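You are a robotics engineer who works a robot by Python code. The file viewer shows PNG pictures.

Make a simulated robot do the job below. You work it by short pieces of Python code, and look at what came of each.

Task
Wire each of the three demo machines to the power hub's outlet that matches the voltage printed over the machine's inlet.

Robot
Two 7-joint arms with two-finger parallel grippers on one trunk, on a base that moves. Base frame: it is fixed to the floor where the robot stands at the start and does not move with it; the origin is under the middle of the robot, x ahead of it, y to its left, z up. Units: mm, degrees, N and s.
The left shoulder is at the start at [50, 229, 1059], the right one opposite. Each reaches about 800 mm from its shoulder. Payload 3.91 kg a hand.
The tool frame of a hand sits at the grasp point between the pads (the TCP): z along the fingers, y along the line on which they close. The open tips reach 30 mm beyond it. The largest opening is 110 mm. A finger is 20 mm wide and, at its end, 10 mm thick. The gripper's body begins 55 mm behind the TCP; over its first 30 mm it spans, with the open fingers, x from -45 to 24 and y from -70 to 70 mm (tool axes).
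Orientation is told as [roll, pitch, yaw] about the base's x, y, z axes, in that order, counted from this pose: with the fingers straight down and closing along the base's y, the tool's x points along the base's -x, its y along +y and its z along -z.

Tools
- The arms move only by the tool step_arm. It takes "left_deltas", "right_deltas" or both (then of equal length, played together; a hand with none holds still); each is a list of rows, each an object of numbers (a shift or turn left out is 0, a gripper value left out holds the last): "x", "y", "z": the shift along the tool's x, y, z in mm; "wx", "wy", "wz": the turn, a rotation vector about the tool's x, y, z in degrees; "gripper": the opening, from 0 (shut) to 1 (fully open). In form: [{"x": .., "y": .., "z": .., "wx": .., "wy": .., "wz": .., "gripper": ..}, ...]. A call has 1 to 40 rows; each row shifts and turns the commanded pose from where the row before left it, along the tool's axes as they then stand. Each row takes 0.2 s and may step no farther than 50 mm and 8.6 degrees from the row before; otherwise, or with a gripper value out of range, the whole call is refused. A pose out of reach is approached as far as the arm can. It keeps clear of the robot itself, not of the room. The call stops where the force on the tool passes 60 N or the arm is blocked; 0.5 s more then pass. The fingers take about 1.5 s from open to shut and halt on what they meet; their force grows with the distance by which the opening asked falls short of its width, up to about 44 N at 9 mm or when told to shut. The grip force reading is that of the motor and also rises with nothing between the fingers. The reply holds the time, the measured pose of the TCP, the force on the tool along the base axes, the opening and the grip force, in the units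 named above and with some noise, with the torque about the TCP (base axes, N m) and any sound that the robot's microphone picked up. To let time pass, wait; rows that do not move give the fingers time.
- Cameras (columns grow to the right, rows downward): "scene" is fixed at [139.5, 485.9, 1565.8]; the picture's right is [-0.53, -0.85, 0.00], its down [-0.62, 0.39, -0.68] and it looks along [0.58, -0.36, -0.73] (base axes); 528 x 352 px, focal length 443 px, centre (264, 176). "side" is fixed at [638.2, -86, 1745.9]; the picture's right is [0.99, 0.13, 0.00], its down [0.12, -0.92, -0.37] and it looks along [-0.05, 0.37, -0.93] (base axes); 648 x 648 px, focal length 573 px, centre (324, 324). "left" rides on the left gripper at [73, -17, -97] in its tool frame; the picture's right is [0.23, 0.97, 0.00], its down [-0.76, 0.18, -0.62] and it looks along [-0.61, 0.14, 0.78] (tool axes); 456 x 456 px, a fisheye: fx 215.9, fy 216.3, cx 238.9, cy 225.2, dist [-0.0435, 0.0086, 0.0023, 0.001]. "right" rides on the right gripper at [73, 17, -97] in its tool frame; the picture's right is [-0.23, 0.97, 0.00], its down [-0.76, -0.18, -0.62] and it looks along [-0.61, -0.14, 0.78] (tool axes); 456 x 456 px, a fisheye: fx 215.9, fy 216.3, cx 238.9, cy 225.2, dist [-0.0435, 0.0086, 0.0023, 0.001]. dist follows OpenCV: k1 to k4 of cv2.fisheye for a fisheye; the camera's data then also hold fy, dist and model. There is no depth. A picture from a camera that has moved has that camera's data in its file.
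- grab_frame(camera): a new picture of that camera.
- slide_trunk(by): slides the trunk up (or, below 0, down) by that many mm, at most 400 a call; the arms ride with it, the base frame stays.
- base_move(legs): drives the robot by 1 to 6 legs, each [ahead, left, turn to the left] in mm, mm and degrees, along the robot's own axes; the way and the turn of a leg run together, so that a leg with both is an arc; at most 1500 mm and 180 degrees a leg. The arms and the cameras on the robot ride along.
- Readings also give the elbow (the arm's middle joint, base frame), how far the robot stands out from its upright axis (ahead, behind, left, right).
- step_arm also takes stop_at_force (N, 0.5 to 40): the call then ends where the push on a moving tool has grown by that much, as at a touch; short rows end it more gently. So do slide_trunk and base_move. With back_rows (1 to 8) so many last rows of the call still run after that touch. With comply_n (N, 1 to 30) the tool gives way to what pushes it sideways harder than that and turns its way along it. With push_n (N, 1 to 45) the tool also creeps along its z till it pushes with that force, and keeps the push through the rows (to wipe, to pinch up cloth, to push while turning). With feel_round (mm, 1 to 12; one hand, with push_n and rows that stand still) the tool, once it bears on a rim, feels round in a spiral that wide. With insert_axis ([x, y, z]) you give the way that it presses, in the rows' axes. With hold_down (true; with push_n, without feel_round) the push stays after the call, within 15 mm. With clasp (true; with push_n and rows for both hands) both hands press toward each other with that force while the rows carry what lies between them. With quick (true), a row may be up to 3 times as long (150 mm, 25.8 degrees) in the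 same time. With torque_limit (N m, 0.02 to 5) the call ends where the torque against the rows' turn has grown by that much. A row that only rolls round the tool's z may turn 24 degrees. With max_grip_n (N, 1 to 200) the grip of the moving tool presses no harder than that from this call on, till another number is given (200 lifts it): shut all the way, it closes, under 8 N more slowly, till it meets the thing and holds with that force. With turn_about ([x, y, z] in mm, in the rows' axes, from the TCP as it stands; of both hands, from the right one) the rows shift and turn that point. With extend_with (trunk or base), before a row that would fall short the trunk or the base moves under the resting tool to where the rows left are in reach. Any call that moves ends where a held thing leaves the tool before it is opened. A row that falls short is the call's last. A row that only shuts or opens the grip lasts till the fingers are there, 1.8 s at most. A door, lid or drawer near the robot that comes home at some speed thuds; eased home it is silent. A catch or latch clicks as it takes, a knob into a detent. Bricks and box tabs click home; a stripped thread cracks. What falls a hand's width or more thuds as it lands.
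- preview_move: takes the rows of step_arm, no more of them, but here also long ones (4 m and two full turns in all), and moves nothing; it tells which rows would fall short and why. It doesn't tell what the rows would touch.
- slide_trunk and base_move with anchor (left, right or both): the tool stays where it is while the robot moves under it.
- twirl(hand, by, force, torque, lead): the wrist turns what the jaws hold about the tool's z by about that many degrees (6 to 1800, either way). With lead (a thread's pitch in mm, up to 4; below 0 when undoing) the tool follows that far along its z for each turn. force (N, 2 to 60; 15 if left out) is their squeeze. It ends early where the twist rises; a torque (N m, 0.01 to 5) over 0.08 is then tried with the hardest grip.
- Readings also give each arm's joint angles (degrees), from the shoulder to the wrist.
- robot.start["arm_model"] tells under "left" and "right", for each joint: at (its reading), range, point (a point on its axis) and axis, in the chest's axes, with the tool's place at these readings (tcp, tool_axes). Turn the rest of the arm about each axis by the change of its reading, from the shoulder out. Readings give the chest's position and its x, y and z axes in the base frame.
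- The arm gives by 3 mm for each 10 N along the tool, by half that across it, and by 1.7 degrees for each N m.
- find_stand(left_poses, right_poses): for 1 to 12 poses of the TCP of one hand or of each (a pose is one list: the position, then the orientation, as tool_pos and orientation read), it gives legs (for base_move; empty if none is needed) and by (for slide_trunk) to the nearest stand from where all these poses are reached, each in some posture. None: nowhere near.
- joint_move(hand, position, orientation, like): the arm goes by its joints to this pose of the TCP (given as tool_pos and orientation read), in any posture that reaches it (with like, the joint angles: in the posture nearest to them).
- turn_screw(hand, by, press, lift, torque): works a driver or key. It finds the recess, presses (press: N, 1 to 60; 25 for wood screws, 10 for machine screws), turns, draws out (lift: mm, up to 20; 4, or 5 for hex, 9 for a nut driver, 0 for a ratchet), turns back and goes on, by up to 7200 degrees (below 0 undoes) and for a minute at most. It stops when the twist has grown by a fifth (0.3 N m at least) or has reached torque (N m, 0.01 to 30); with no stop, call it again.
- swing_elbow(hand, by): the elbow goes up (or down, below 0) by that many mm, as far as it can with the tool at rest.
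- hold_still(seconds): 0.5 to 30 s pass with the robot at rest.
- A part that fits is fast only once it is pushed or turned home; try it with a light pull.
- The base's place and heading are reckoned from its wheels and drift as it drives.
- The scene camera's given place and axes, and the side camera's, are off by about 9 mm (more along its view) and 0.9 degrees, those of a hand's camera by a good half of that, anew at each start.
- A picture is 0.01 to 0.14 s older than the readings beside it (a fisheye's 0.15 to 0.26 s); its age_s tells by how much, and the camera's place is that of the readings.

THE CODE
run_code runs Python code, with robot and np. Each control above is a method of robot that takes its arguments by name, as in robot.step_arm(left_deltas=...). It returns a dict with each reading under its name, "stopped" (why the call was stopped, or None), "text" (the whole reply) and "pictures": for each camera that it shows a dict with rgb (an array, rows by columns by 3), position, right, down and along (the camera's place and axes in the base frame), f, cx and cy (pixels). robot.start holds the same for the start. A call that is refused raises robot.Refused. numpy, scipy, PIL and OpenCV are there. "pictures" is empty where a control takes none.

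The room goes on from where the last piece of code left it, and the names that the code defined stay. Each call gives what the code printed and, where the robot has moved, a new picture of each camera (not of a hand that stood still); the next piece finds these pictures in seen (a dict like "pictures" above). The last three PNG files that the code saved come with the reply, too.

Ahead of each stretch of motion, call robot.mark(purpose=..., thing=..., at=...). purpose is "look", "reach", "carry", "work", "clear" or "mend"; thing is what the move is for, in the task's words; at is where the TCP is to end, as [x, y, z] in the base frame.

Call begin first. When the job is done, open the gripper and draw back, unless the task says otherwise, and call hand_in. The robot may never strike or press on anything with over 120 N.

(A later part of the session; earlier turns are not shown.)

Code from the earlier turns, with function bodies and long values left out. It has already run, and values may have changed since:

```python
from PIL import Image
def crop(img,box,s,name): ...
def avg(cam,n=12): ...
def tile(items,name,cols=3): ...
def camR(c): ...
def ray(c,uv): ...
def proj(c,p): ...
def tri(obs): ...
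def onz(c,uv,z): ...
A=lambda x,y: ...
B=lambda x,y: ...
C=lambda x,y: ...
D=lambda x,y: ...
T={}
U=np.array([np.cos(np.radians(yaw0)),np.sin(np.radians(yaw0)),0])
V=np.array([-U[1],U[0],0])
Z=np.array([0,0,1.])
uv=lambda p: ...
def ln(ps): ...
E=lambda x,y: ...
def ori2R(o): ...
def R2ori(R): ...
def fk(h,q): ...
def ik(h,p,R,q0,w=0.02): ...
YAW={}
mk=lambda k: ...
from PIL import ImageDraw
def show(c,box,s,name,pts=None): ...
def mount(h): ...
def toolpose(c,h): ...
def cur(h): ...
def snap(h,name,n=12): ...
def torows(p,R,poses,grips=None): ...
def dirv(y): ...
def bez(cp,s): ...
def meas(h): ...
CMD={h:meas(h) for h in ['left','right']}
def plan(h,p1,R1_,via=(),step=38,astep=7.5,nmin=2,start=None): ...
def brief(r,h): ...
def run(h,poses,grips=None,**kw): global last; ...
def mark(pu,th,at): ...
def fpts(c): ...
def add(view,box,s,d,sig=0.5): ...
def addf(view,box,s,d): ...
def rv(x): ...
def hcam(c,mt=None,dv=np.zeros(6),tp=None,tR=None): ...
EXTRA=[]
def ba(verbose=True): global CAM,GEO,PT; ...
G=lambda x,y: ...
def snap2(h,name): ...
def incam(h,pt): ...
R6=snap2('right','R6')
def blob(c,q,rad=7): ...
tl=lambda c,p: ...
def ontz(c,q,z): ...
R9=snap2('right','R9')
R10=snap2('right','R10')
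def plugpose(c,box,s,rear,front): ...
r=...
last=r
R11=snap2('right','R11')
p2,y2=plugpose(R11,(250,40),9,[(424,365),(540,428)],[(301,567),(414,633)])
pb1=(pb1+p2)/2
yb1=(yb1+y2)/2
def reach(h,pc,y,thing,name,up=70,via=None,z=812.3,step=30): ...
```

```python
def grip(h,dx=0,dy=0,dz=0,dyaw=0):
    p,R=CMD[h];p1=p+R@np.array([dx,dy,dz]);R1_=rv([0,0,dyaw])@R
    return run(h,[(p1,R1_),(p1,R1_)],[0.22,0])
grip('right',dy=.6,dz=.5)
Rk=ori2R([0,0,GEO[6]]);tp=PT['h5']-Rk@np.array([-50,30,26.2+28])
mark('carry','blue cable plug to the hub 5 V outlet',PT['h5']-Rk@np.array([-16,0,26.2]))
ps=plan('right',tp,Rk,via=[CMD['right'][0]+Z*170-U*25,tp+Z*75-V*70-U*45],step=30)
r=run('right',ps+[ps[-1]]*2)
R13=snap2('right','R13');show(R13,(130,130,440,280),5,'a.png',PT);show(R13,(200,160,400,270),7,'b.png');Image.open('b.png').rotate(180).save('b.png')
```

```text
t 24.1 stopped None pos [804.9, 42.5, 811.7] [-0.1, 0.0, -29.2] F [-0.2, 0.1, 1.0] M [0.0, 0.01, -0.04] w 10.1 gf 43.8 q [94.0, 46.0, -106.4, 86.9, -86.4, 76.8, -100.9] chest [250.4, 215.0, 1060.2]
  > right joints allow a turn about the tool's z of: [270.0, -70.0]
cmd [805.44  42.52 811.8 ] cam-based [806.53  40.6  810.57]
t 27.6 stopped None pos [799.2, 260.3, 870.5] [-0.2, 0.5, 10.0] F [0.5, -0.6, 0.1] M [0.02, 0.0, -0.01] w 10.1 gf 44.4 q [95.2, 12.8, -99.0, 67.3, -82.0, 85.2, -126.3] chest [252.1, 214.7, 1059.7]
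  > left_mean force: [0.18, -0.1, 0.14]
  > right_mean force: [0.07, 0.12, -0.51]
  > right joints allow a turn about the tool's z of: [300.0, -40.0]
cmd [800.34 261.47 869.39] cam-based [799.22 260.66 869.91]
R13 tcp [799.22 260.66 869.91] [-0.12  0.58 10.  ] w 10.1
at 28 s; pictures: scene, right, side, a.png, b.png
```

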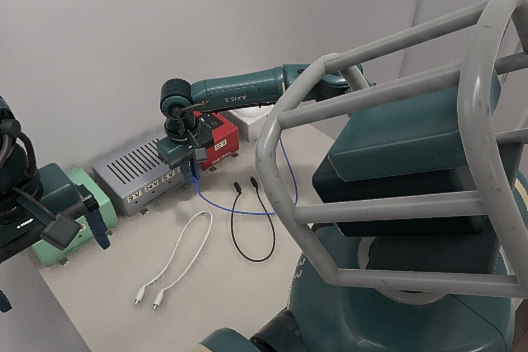

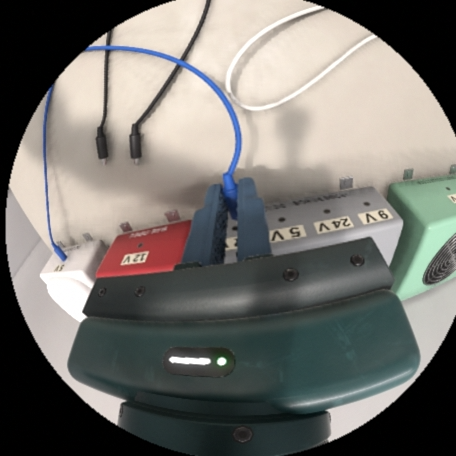

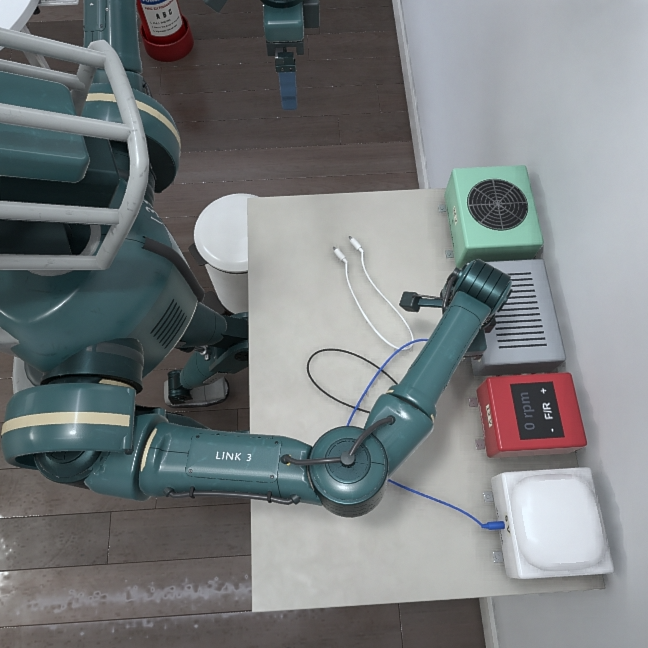

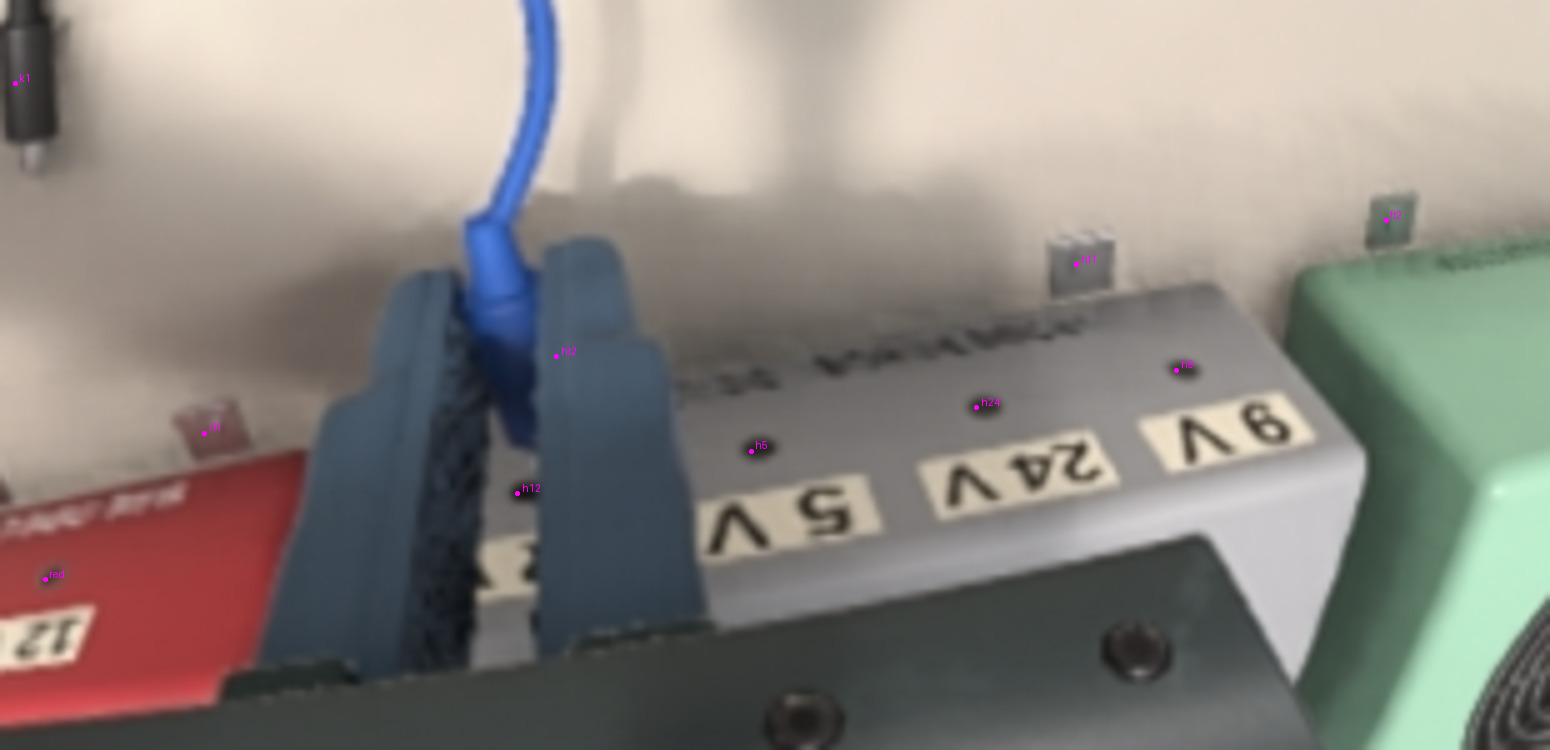

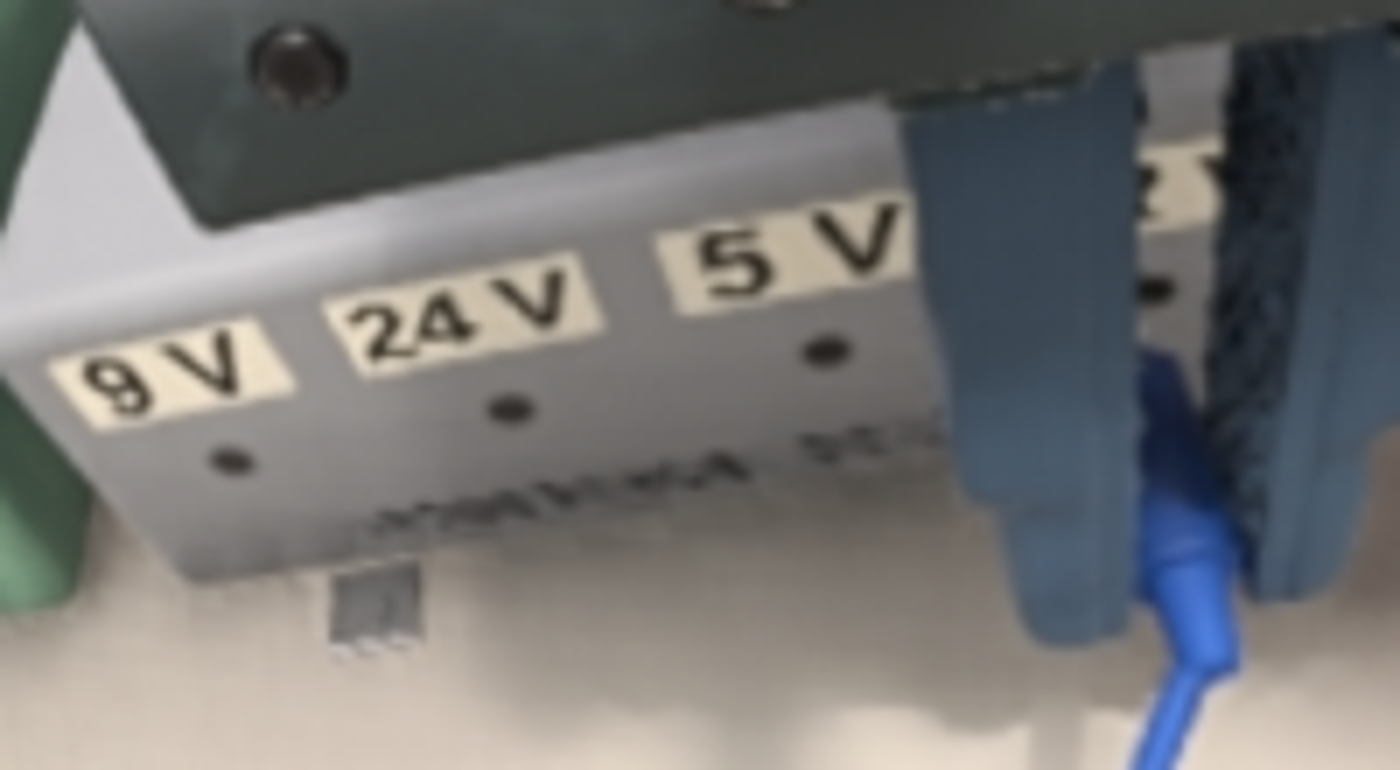

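```python
add('R13',(0,0),1,{k:blob(R13,proj(R13,PT[k])+[1.5,-.3],6) for k in ['h5','h24','h9']},.2)
add('R13',(130,130),5,{'ht1':(1081,265),'ft2':(1391,220),'rt1':(213,429),'red':(51,577),'h12':(526,491)},.4)
EXTRA.append(lambda pt,g:[(pt['h9']-2*pt['h24']+pt['h5'])@V/.1,(pt['h24']-2*pt['h5']+pt['h12'])@V/.1])
T.update(PT);ba(False);c=CAM['R13'];print('h5 in tool',tl(c,PT['h5']),R2ori(c['tR']),c['tp'],PT['h5'],np.linalg.norm(PT['h9']-PT['h12'])/3)
tile([(x['rgb'],(205,160,265,240),8) for x in (R6,R13)],'a.png',2)
```

```text
rms 0.5561517870343964 mt {'left': array([-0.48,  0.16, -2.32,  0.31, -0.19, -0.08]), 'right': array([ 0.54,  4.53, -4.36,  0.12, -0.11,  0.21])} 
geo [  9.52  30.21   0.93 780.05  35.11 883.83  10.22] sd [0.18 0.69 0.19 0.89 0.45 0.61 0.14]
{'L1': [0.0, 0.0, 0.1], 'R1': [-0.1, 0.3, -0.0], 'R13': [0.1, -0.8, 0.1], 'R2': [1.2, 0.1, 0.1], 'R4': [-1.5, 0.2, 0.4], 'R6': [0.1, 0.0, -0.2], 'sc': [-9.0, -2.2, -5.5], 'sd': [-5.8, -4.8, -5.0]}
h5 in tool [-51.05  32.42  54.52] [-0.16  0.35 10.07] [799.72 260.03 870.04] [844.   300.66 815.12] 44.243999189218954
at 28 s; pictures: a.png
```

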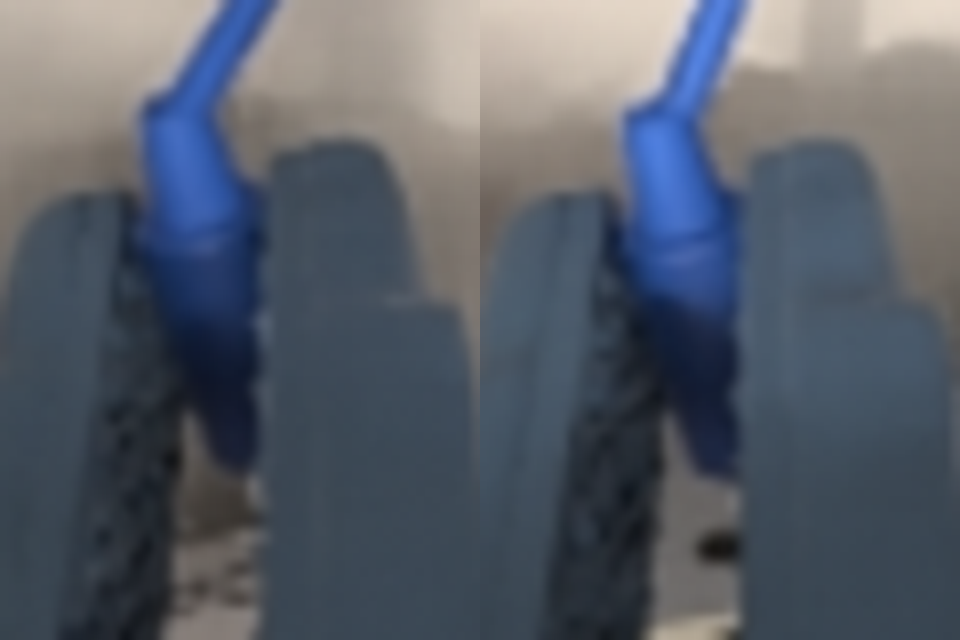

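```python
def lineup(h,c,k,thing,name,off=(-32,-0.4,26.1),n=8):
    global last
    CMD[h]=(c['tp'],c['tR']);Rk=ori2R([0,0,GEO[6]]);tp=PT[k]-Rk@np.array(off)
    d=np.linalg.norm(tp-c['tp'])
    run(h,plan(h,tp,Rk,via=[tp+Rk[:,0]*11],step=max(9,d/4.5)))
    mark('work',thing,tp-Rk[:,0]*15)
    r=robot.step_arm(**{h+'_deltas':[{'x':-2}]*n},stop_at_force=5);last=r;brief(r,h);CMD[h]=meas(h)
    c=snap2(h,name);print(k,'in tool',tl(c,PT[k]));show(c,(90,140,420,280),4.5,'a.png',PT);return c
R14=lineup('right',CAM['R13'],'h5','blue cable plug into the hub 5 V outlet','R14')
```

```text
t 29.5 stopped None pos [811.5, 296.7, 838.6] [-0.2, -0.2, 10.6] F [-0.2, -0.7, -0.2] M [0.03, 0.01, 0.01] w 10.1 gf 44.3 q [91.5, 4.5, -99.8, 55.5, -83.5, 83.0, -130.0] chest [252.2, 214.7, 1059.7]
  > right joints allow a turn about the tool's z of: [300.0, -40.0]
cmd [812.44 295.38 841.22] cam-based [813.16 297.26 839.91]
t 31.0 stopped stopped in row 4 (right hand): the force on the tool changed by as much as was asked; the commanded pose now lies on the row's line, as far along as the tool got pos [816.9, 297.0, 840.7] [-0.3, -0.2, 10.4] F [-0.1, -2.1, -0.4] M [-0.05, -0.01, -0.04] w 10.1 gf 44.3 q [91.4, 3.6, -99.7, 53.1, -83.5, 83.3, -131.3] chest [252.2, 214.7, 1059.6]
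  > right joints allow a turn about the tool's z of: [300.0, -40.0]
  > stopped in row 4 (right hand): the force on the tool changed by as much as was asked; the commanded pose now lies on the row's line, as far along as the tool got
R14 tcp [818.81 296.74 840.31] [-0.32 -0.09 10.32] w 10.1
h5 in tool [-26.35  -0.84  25.45]
at 31 s; pictures: scene, right, side, a.png
```

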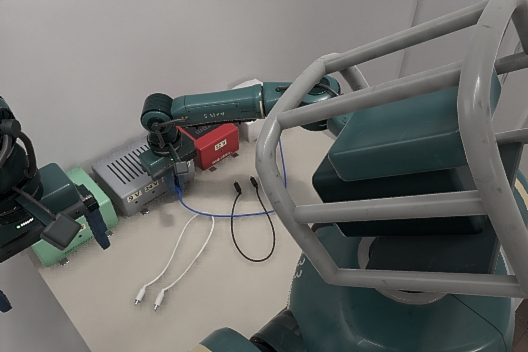

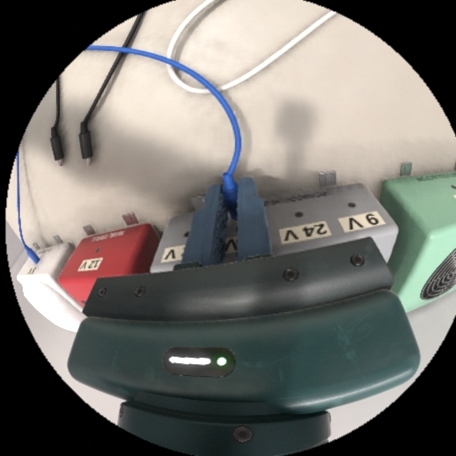

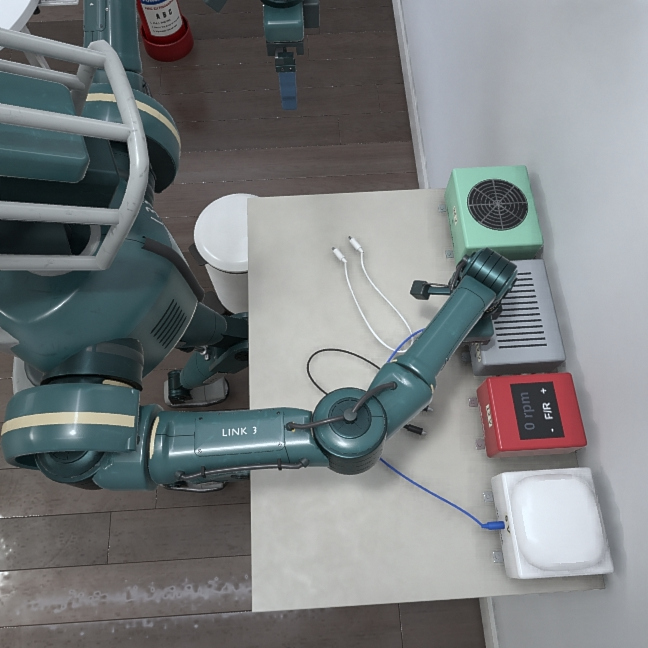

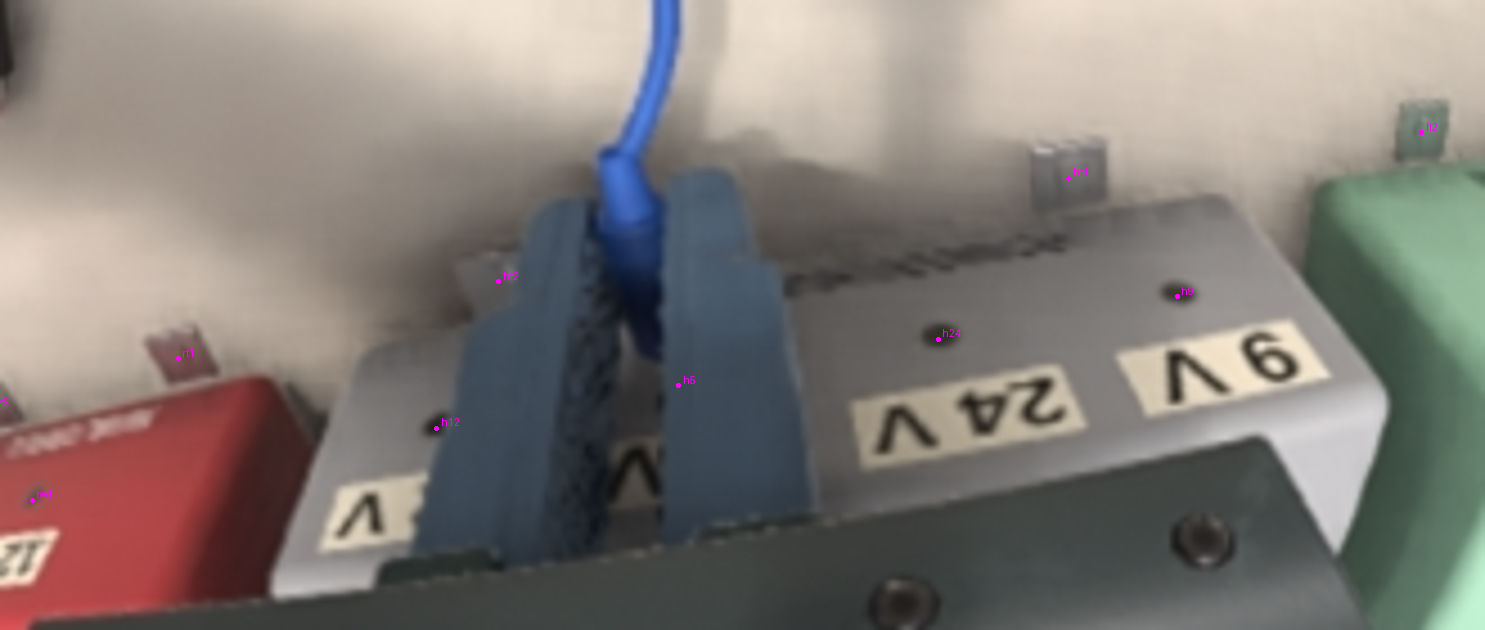

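```python
r=robot.step_arm(right_deltas=[{'x':-.8,'y':-.7}]+[{'x':-1.3}]*6+[{'x':-1}]*4,stop_at_force=15);last=r;brief(r,'right');CMD['right']=meas('right')
R15=snap2('right','R15');print('h5 in tool',tl(R15,PT['h5']));show(R15,(90,140,420,280),4.5,'a.png',PT)
```

```text
t 34.0 stopped None pos [826.7, 298.3, 840.7] [-0.4, 0.4, 10.2] F [-8.8, -6.7, 0.2] M [-0.15, 0.2, -0.09] w 10.1 gf 44.2 q [90.8, 1.2, -99.4, 47.2, -83.0, 84.3, -134.7] chest [251.7, 214.3, 1059.7]
  > right joints allow a turn about the tool's z of: [310.0, -30.0]
  > heard: snap
R15 tcp [826.95 297.75 839.58] [-0.37  0.5  10.37] w 10.1
h5 in tool [-17.57  -0.31  24.89]
at 34 s; pictures: scene, right, side, a.png
```

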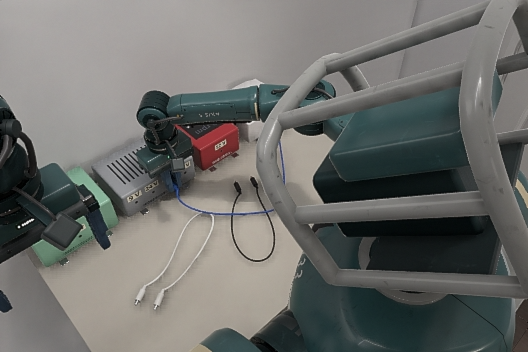

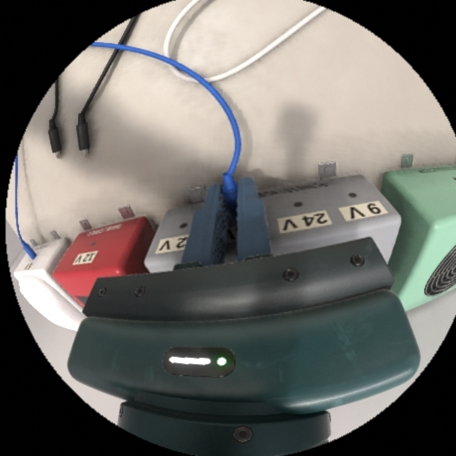

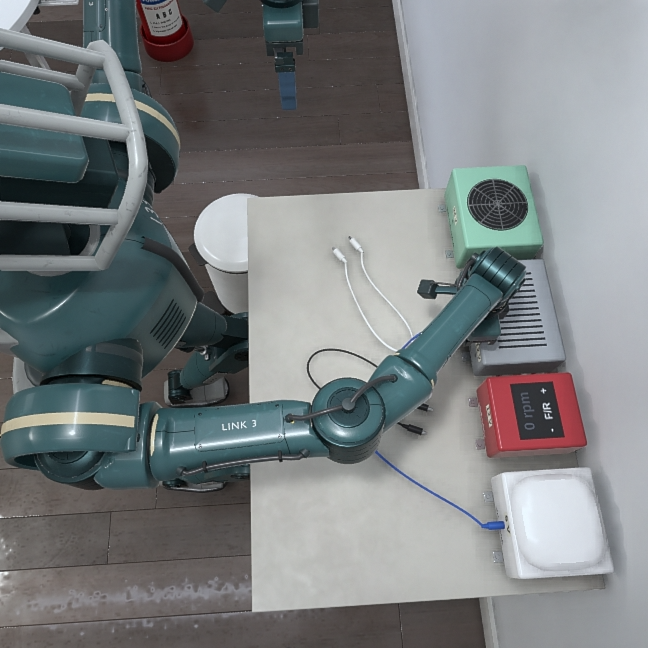

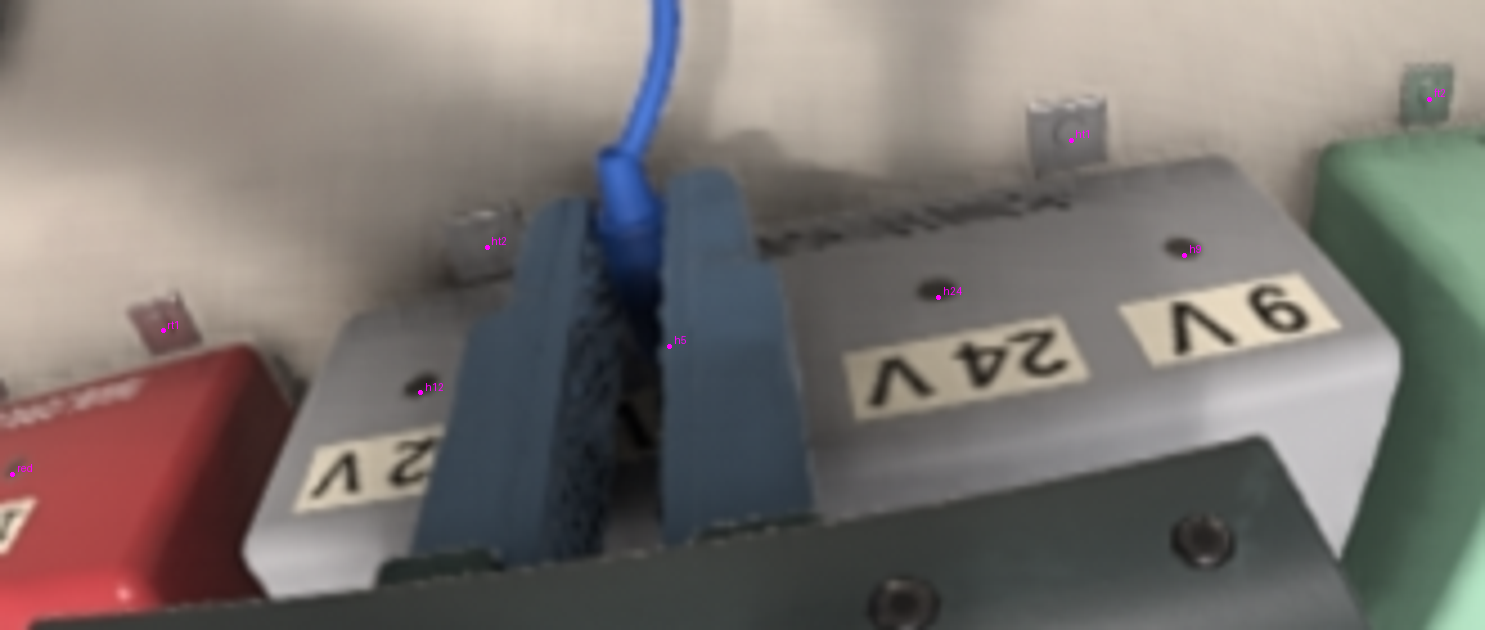

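```python
def pull(h,k,thing,name):
    global last
    Rk=ori2R([0,0,GEO[6]]);f=Rk.T@np.array(last[h+'_wrist_force']);d=(f[0]+3)/2.9;y=float(np.clip(f[1]/6,-1,1))
    mark('work',thing,CMD[h][0]-U*1)
    r=robot.step_arm(**{h+'_deltas':[{'x':float(d*.6),'y':y},{'x':float(d*.4)},{'x':0},{'x':0}]});last=r;brief(r,h);CMD[h]=meas(h)
    c=snap2(h,name);print(k,'in tool',tl(c,PT[k]),'F tool',Rk.T@np.array(last[h+'_wrist_force']));return c
R16=pull('right','h5','light pull on the blue plug in the hub','R16')
show(R16,(30,80,130,180),9,'a.png',PT)
```

```text
t 35.0 stopped None pos [826.3, 298.0, 840.4] [-0.1, -0.4, 10.5] F [4.0, 0.9, -0.4] M [0.0, -0.03, -0.01] w 10.1 gf 44.4 q [91.0, 2.3, -99.5, 49.6, -83.5, 83.3, -133.6] chest [252.6, 214.8, 1059.6]
  > left_mean force: [-0.01, -0.1, -0.04]
  > right_mean force: [4.24, 0.23, -0.7]
  > right joints allow a turn about the tool's z of: [310.0, -30.0]
R16 tcp [826.23 297.96 839.79] [-0.11 -0.44 10.44] w 10.1
h5 in tool [-17.75  -0.54  25.11] F tool [-4.1   0.18  0.4 ]
at 35 s; pictures: scene, side, a.png
```

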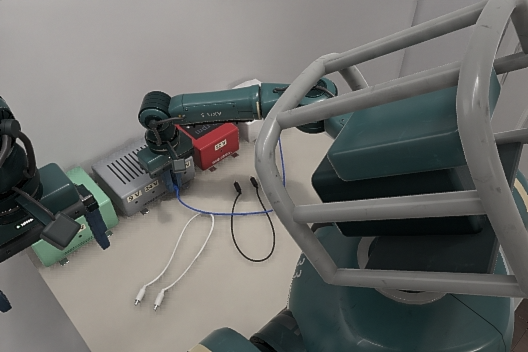

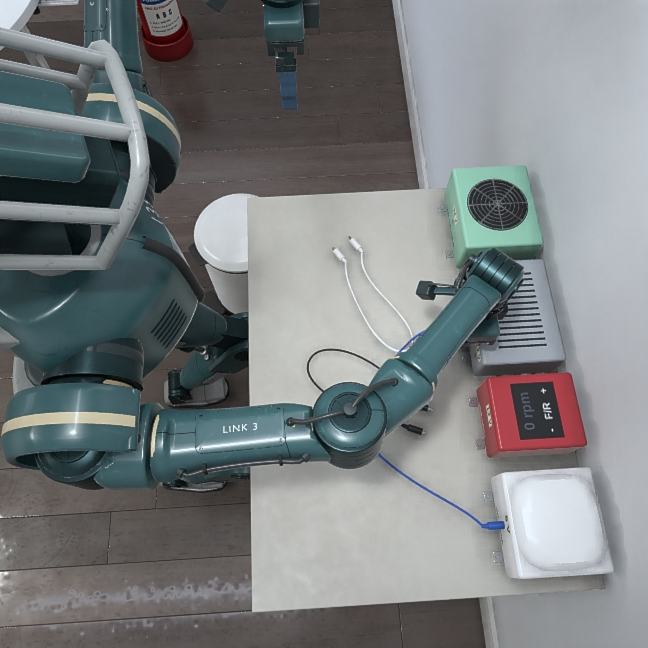

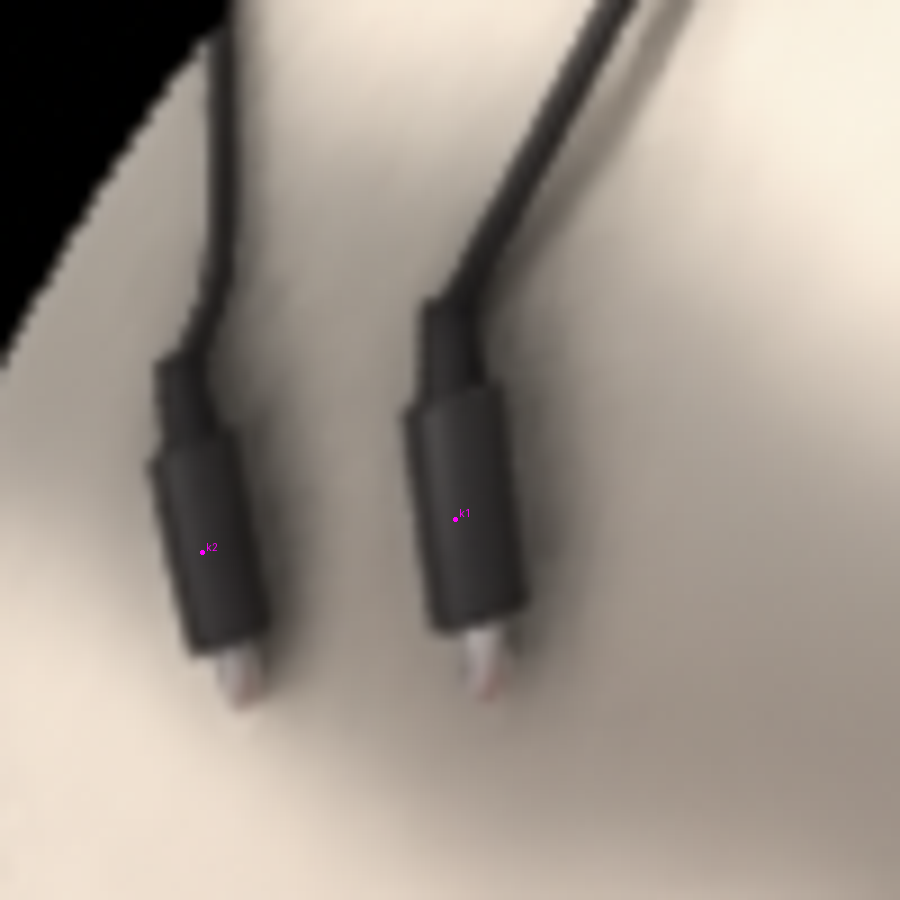

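```python
pk2,yk2=plugpose(R16,(30,80),9,[(147,460),(232,428)],[(190,658),(272,632)])
pk1,yk1=plugpose(R16,(30,80),9,[(403,412),(499,381)],[(432,634),(527,607)])
print(PT['k2'],PT['k1']);pk2=(pk2+PT['k2'])/2;yk2=(yk2+YAW['k2']-.8)/2
def release(h,thing):
    global last
    mark('clear',thing,CMD[h][0])
    f=ori2R([0,0,GEO[6]]).T@np.array(last[h+'_wrist_force'])
    r=robot.step_arm(**{h+'_deltas':[{'x':float(np.clip(f[0]/3.5,-1.5,0)),'gripper':32/110},{'gripper':32/110}]});last=r;brief(r,h);CMD[h]=meas(h)
release('right','blue cable plug in the hub')
c=snap2('right','R17');show(c,(170,130,310,270),6,'b.png')
R18=reach('right',pk2,yk2,'black cable plug','R18',up=80,via=[CMD['right'][0]+Z*50-U*10])
```

```text
plug [761.6  124.76 785.65] yaw -7.695713188419439 len 24.151494030927424 dia 16.23955969474367 16.164713975657943
plug [768.75 165.83 785.65] yaw -10.544486489799263 len 24.10755409808247 dia 13.935481650262398 14.477505271267887
[762.06 123.74 785.98] [769.38 164.66 785.88]
t 35.6 stopped None pos [826.4, 299.0, 840.3] [-0.1, -0.4, 10.6] F [0.4, 0.1, -0.3] M [-0.03, 0.04, 0.0] w 32.3 gf 0.1 q [91.0, 2.2, -99.5, 49.5, -83.5, 83.2, -133.7] chest [252.2, 214.7, 1059.7]
  > right joints allow a turn about the tool's z of: [310.0, -30.0]
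R17 tcp [826.06 298.26 839.91] [-0.09 -0.45 10.48] w 32.3
t 38.3 stopped None pos [759.1, 125.9, 811.4] [0.0, 0.2, -9.9] F [-0.9, 0.9, -0.3] M [-0.01, -0.01, 0.01] w 32.3 gf 0.0 q [92.2, 38.8, -103.9, 95.2, -89.3, 77.5, -103.9] chest [251.0, 215.0, 1061.1]
  > right joints allow a turn about the tool's z of: [270.0, -60.0]
cmd [757.89 124.92 812.3 ] cam-based [758.18 125.18 809.78]
R18 tcp [758.18 125.18 809.78] [-0.09  0.28 -9.94] w 32.3
at 38 s; pictures: scene, right, side, b.png, a.png
```

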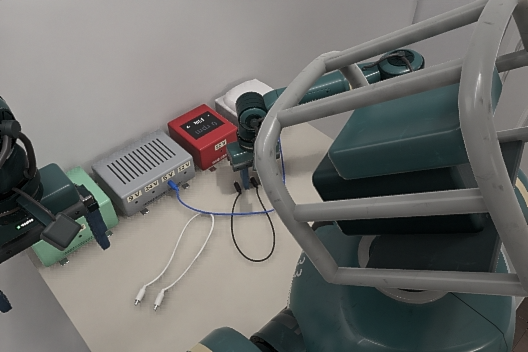

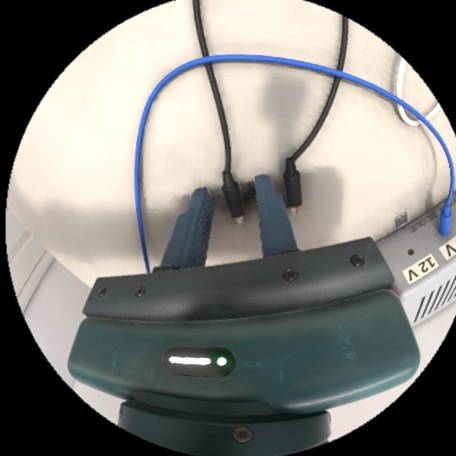

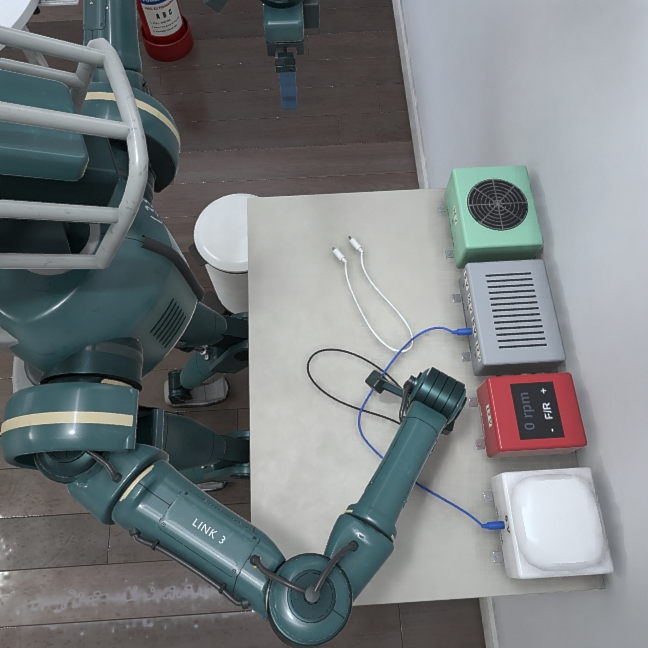

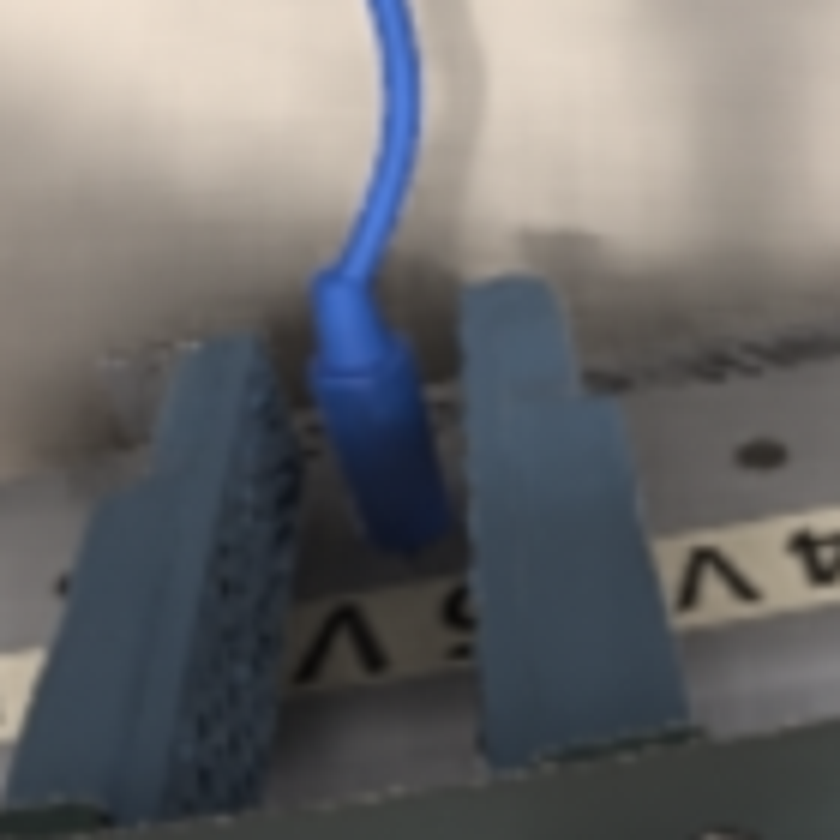

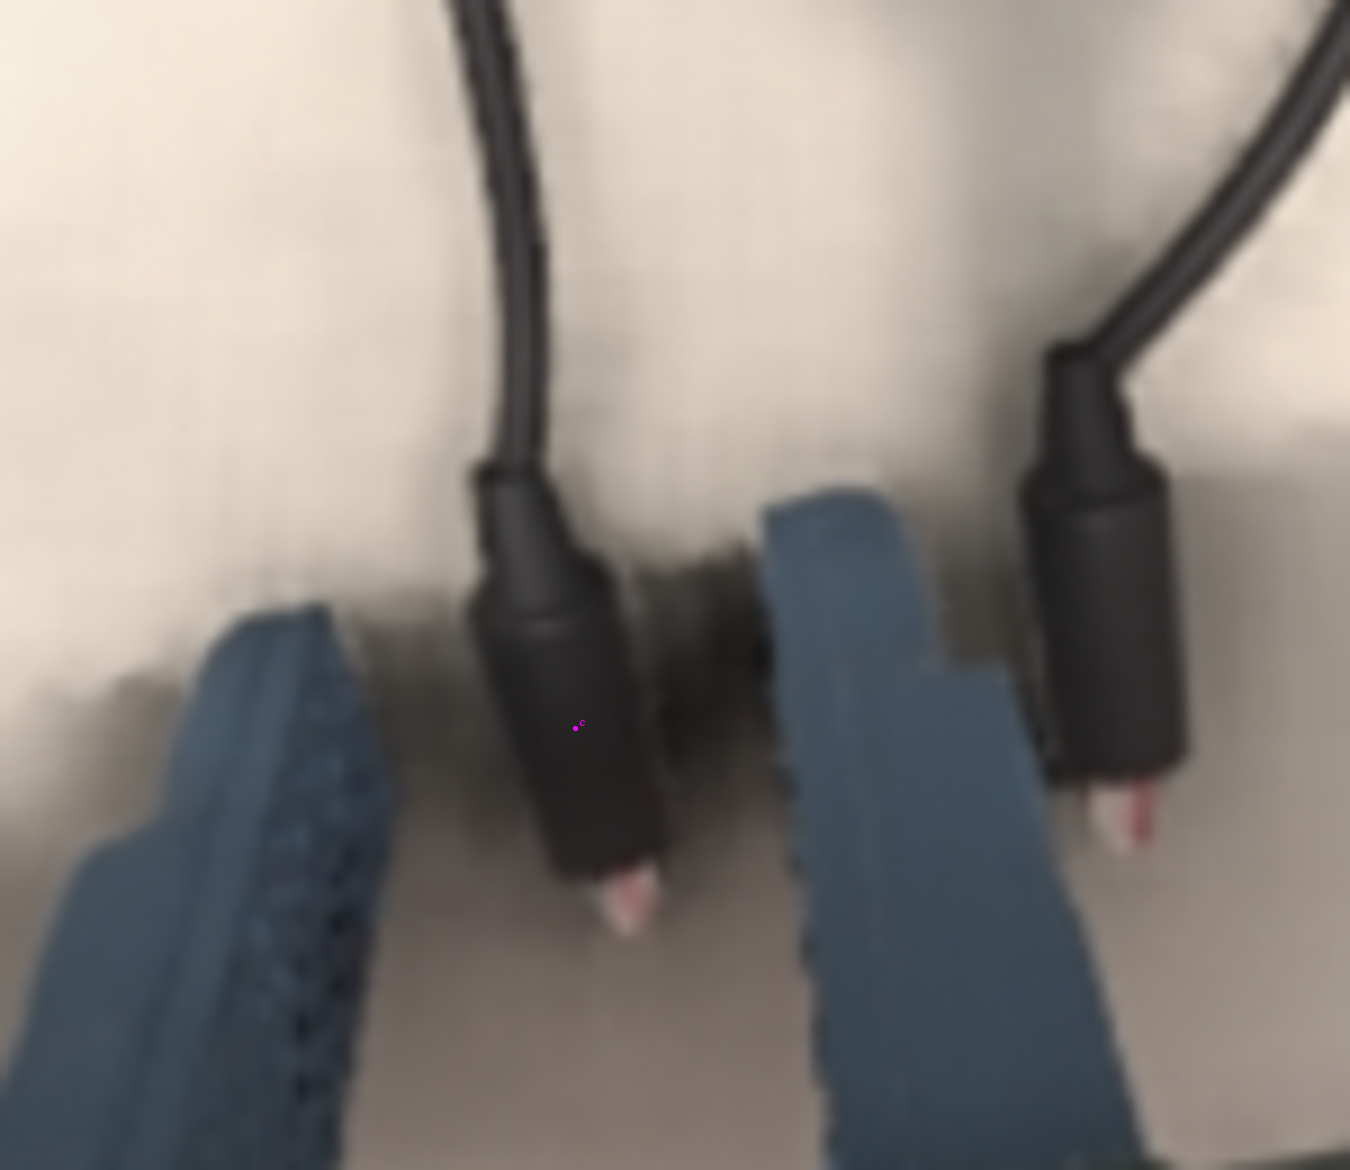

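```python
run('right',[CMD['right']],[0]);zg=(meas('right')[0][2]+R18['tp'][2])/2-785.7;print('plug z in tool',zg)
Rk=ori2R([0,0,GEO[6]]);tp=PT['red']-Rk@np.array([-48,-13,zg])
mark('carry','black cable plug to the nail drill inlet',PT['red']-Rk@np.array([-16,0,zg]))
ps=plan('right',tp,Rk,via=[CMD['right'][0]+Z*38],step=22)
r=run('right',ps+[ps[-1]])
R19=snap2('right','R19');show(R19,(90,130,420,280),4.5,'a.png',PT);tile([(x['rgb'],(205,160,265,270),8) for x in (R6,R19)],'b.png',2)
```

```text
t 39.0 stopped None pos [758.1, 125.8, 813.4] [0.0, 0.2, -9.9] F [-0.3, -0.1, 0.5] M [-0.05, -0.02, 0.02] w 10.3 gf 44.7 q [92.3, 38.8, -103.8, 95.2, -89.3, 77.6, -103.9] chest [250.8, 214.9, 1061.2]
  > left_mean force: [0.02, 0.05, 0.11]
  > right_mean force: [0.14, -0.52, 0.5]
  > right joints allow a turn about the tool's z of: [270.0, -60.0]
cmd [757.89 124.92 812.3 ] cam-based [758.56 124.56 811.94]
plug z in tool 26.215005831964163
t 40.6 stopped None pos [821.0, 155.0, 842.4] [0.0, 0.6, 10.0] F [-0.1, 1.0, 0.3] M [0.0, 0.0, -0.05] w 10.3 gf 44.0 q [92.7, 28.4, -100.1, 75.1, -84.9, 82.5, -133.8] chest [251.0, 215.0, 1061.2]
  > right joints allow a turn about the tool's z of: [320.0, -30.0]
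cmd [821.28 154.76 841.64] cam-based [821.48 154.26 843.21]
R19 tcp [821.48 154.26 843.21] [-0.03  0.63  9.89] w 10.3
at 41 s; pictures: scene, right, side, a.png, b.png
```

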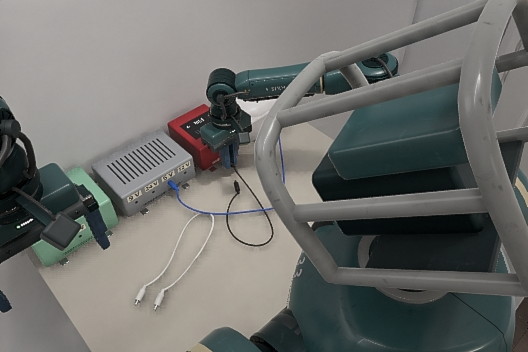

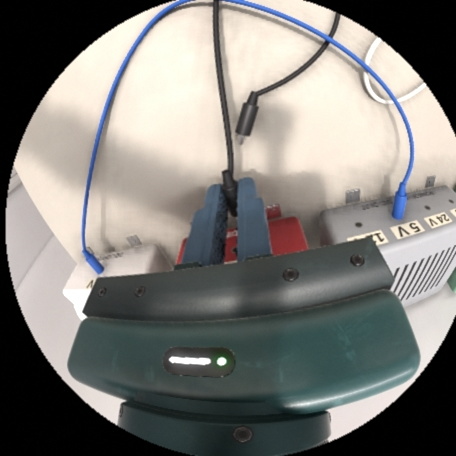

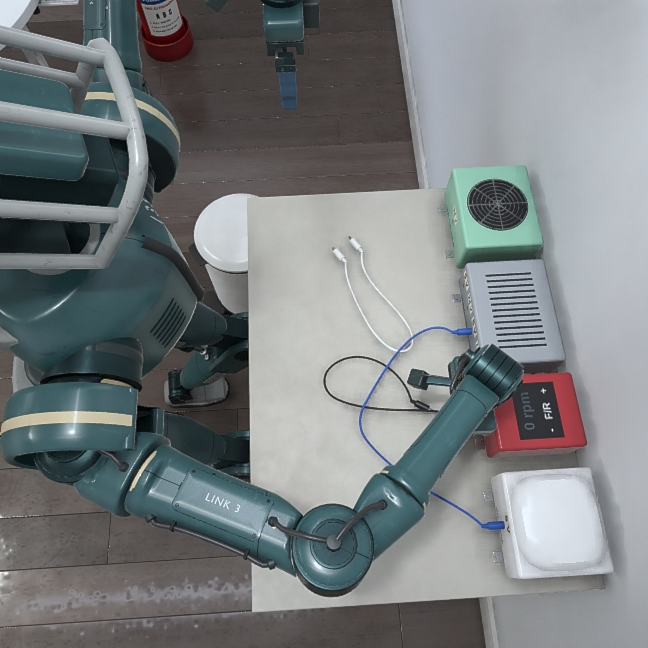

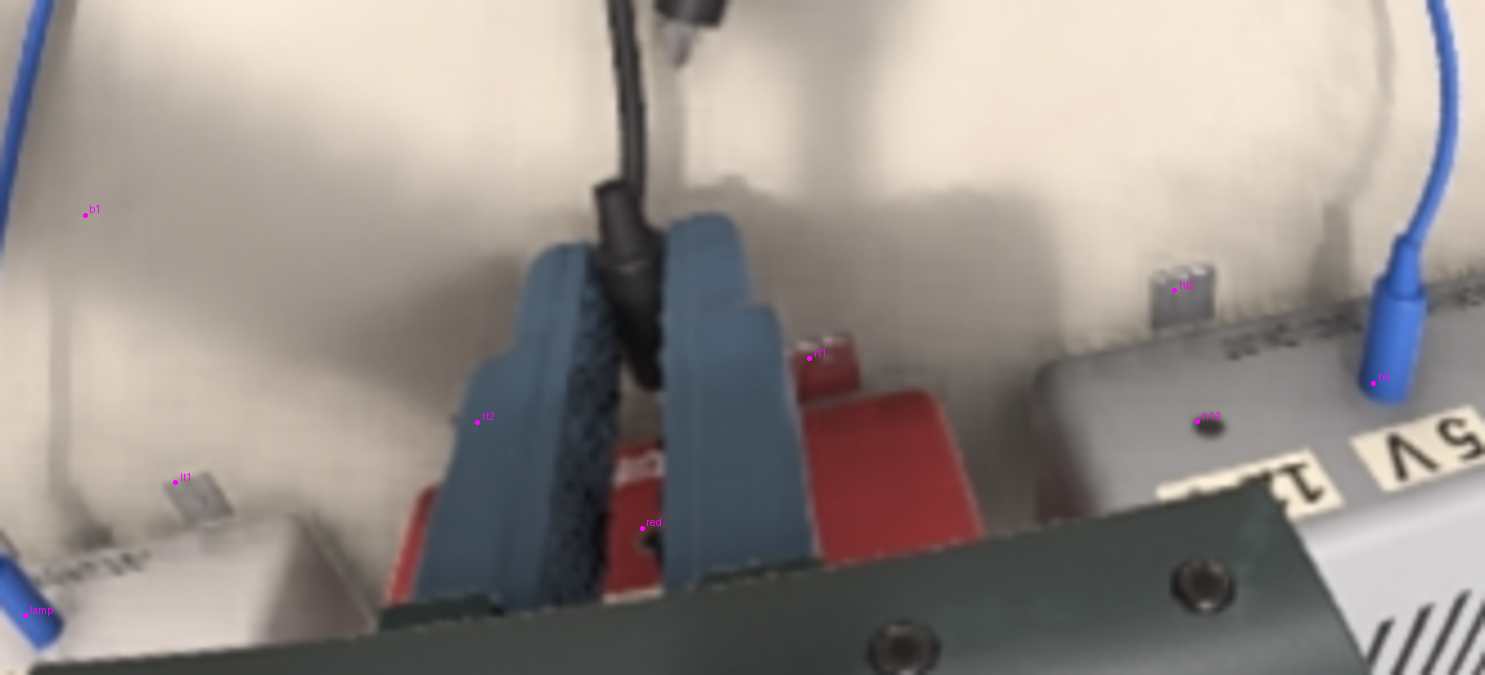

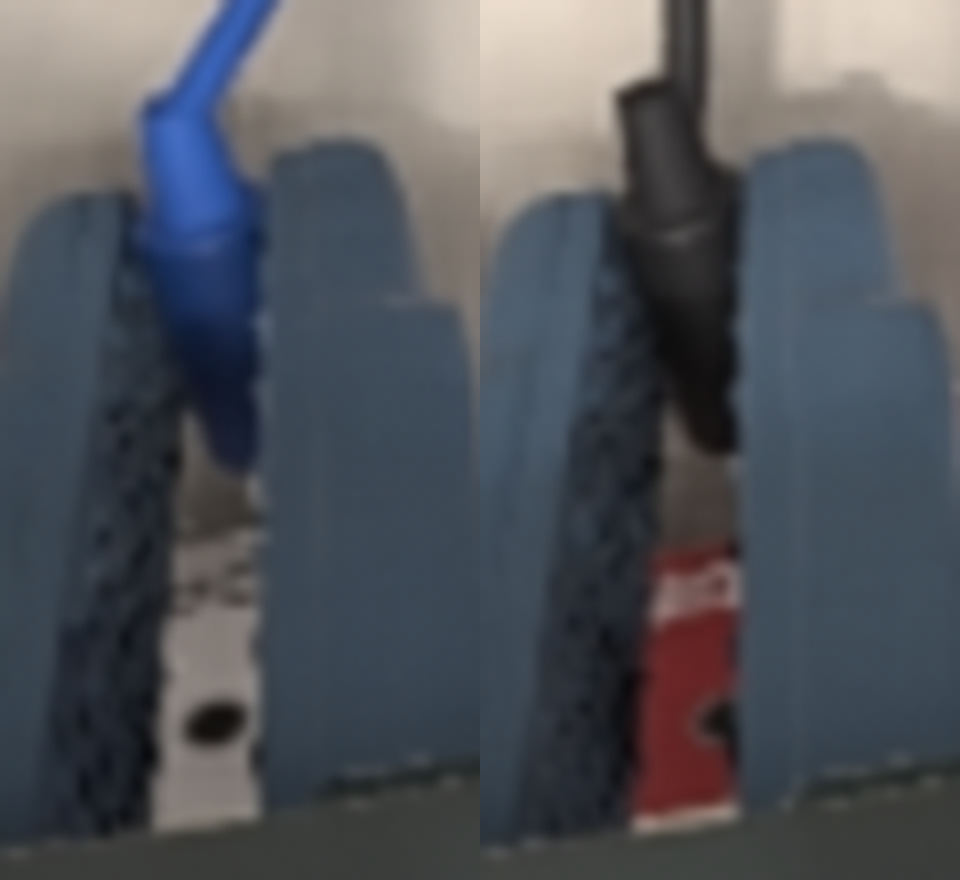

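```python
r=robot.hold_still(seconds=0.5);last=r;brief(r,'right')
R20=snap2('right','R20');show(R20,(90,130,420,280),4.5,'a.png',PT)
def heldview(c,x0=-17.3,z=26.2,y=-.2,pitch=0,box=(205,160,265,240),s=10,gam=.55):
    im=Image.fromarray((255*(c['rgb']/255.)**gam).astype(np.uint8)).crop(box);im=im.resize((im.width*s,im.height*s),Image.BICUBIC);dr=ImageDraw.Draw(im)
    for dx,rad in [(-9.5,2.75),(0,5.6),(24,5.6),(34,3.1)]:
        for a in np.radians(np.arange(0,360,12)):
            p=np.array([x0+12,y,z])+rv([0,pitch,0])@np.array([dx-12,rad*np.cos(a),rad*np.sin(a)]);q=(incam(c['hand'],p)-box[:2])*s;dr.ellipse([q[0]-1,q[1]-1,q[0]+1,q[1]+1],fill=(255,255,0))
    return np.array(im)
Image.fromarray(np.hstack([heldview(R6),heldview(R13),heldview(R20)])).save('b.png')
```

```text
t 41.1 stopped None pos [820.9, 154.9, 842.6] [0.0, 0.5, 9.9] F [0.4, 0.4, 0.3] M [-0.02, 0.0, -0.03] w 10.3 gf 44.1 q [92.8, 28.4, -100.1, 75.2, -85.0, 82.5, -133.6] chest [250.9, 214.9, 1061.2]
  > left_mean force: [-0.04, -0.21, 0.28]
  > right_mean force: [-0.02, 0.19, -0.07]
R20 tcp [821.35 154.18 843.44] [-0.01  0.53  9.78] w 10.3
at 41 s; pictures: scene, side, a.png, b.png
```

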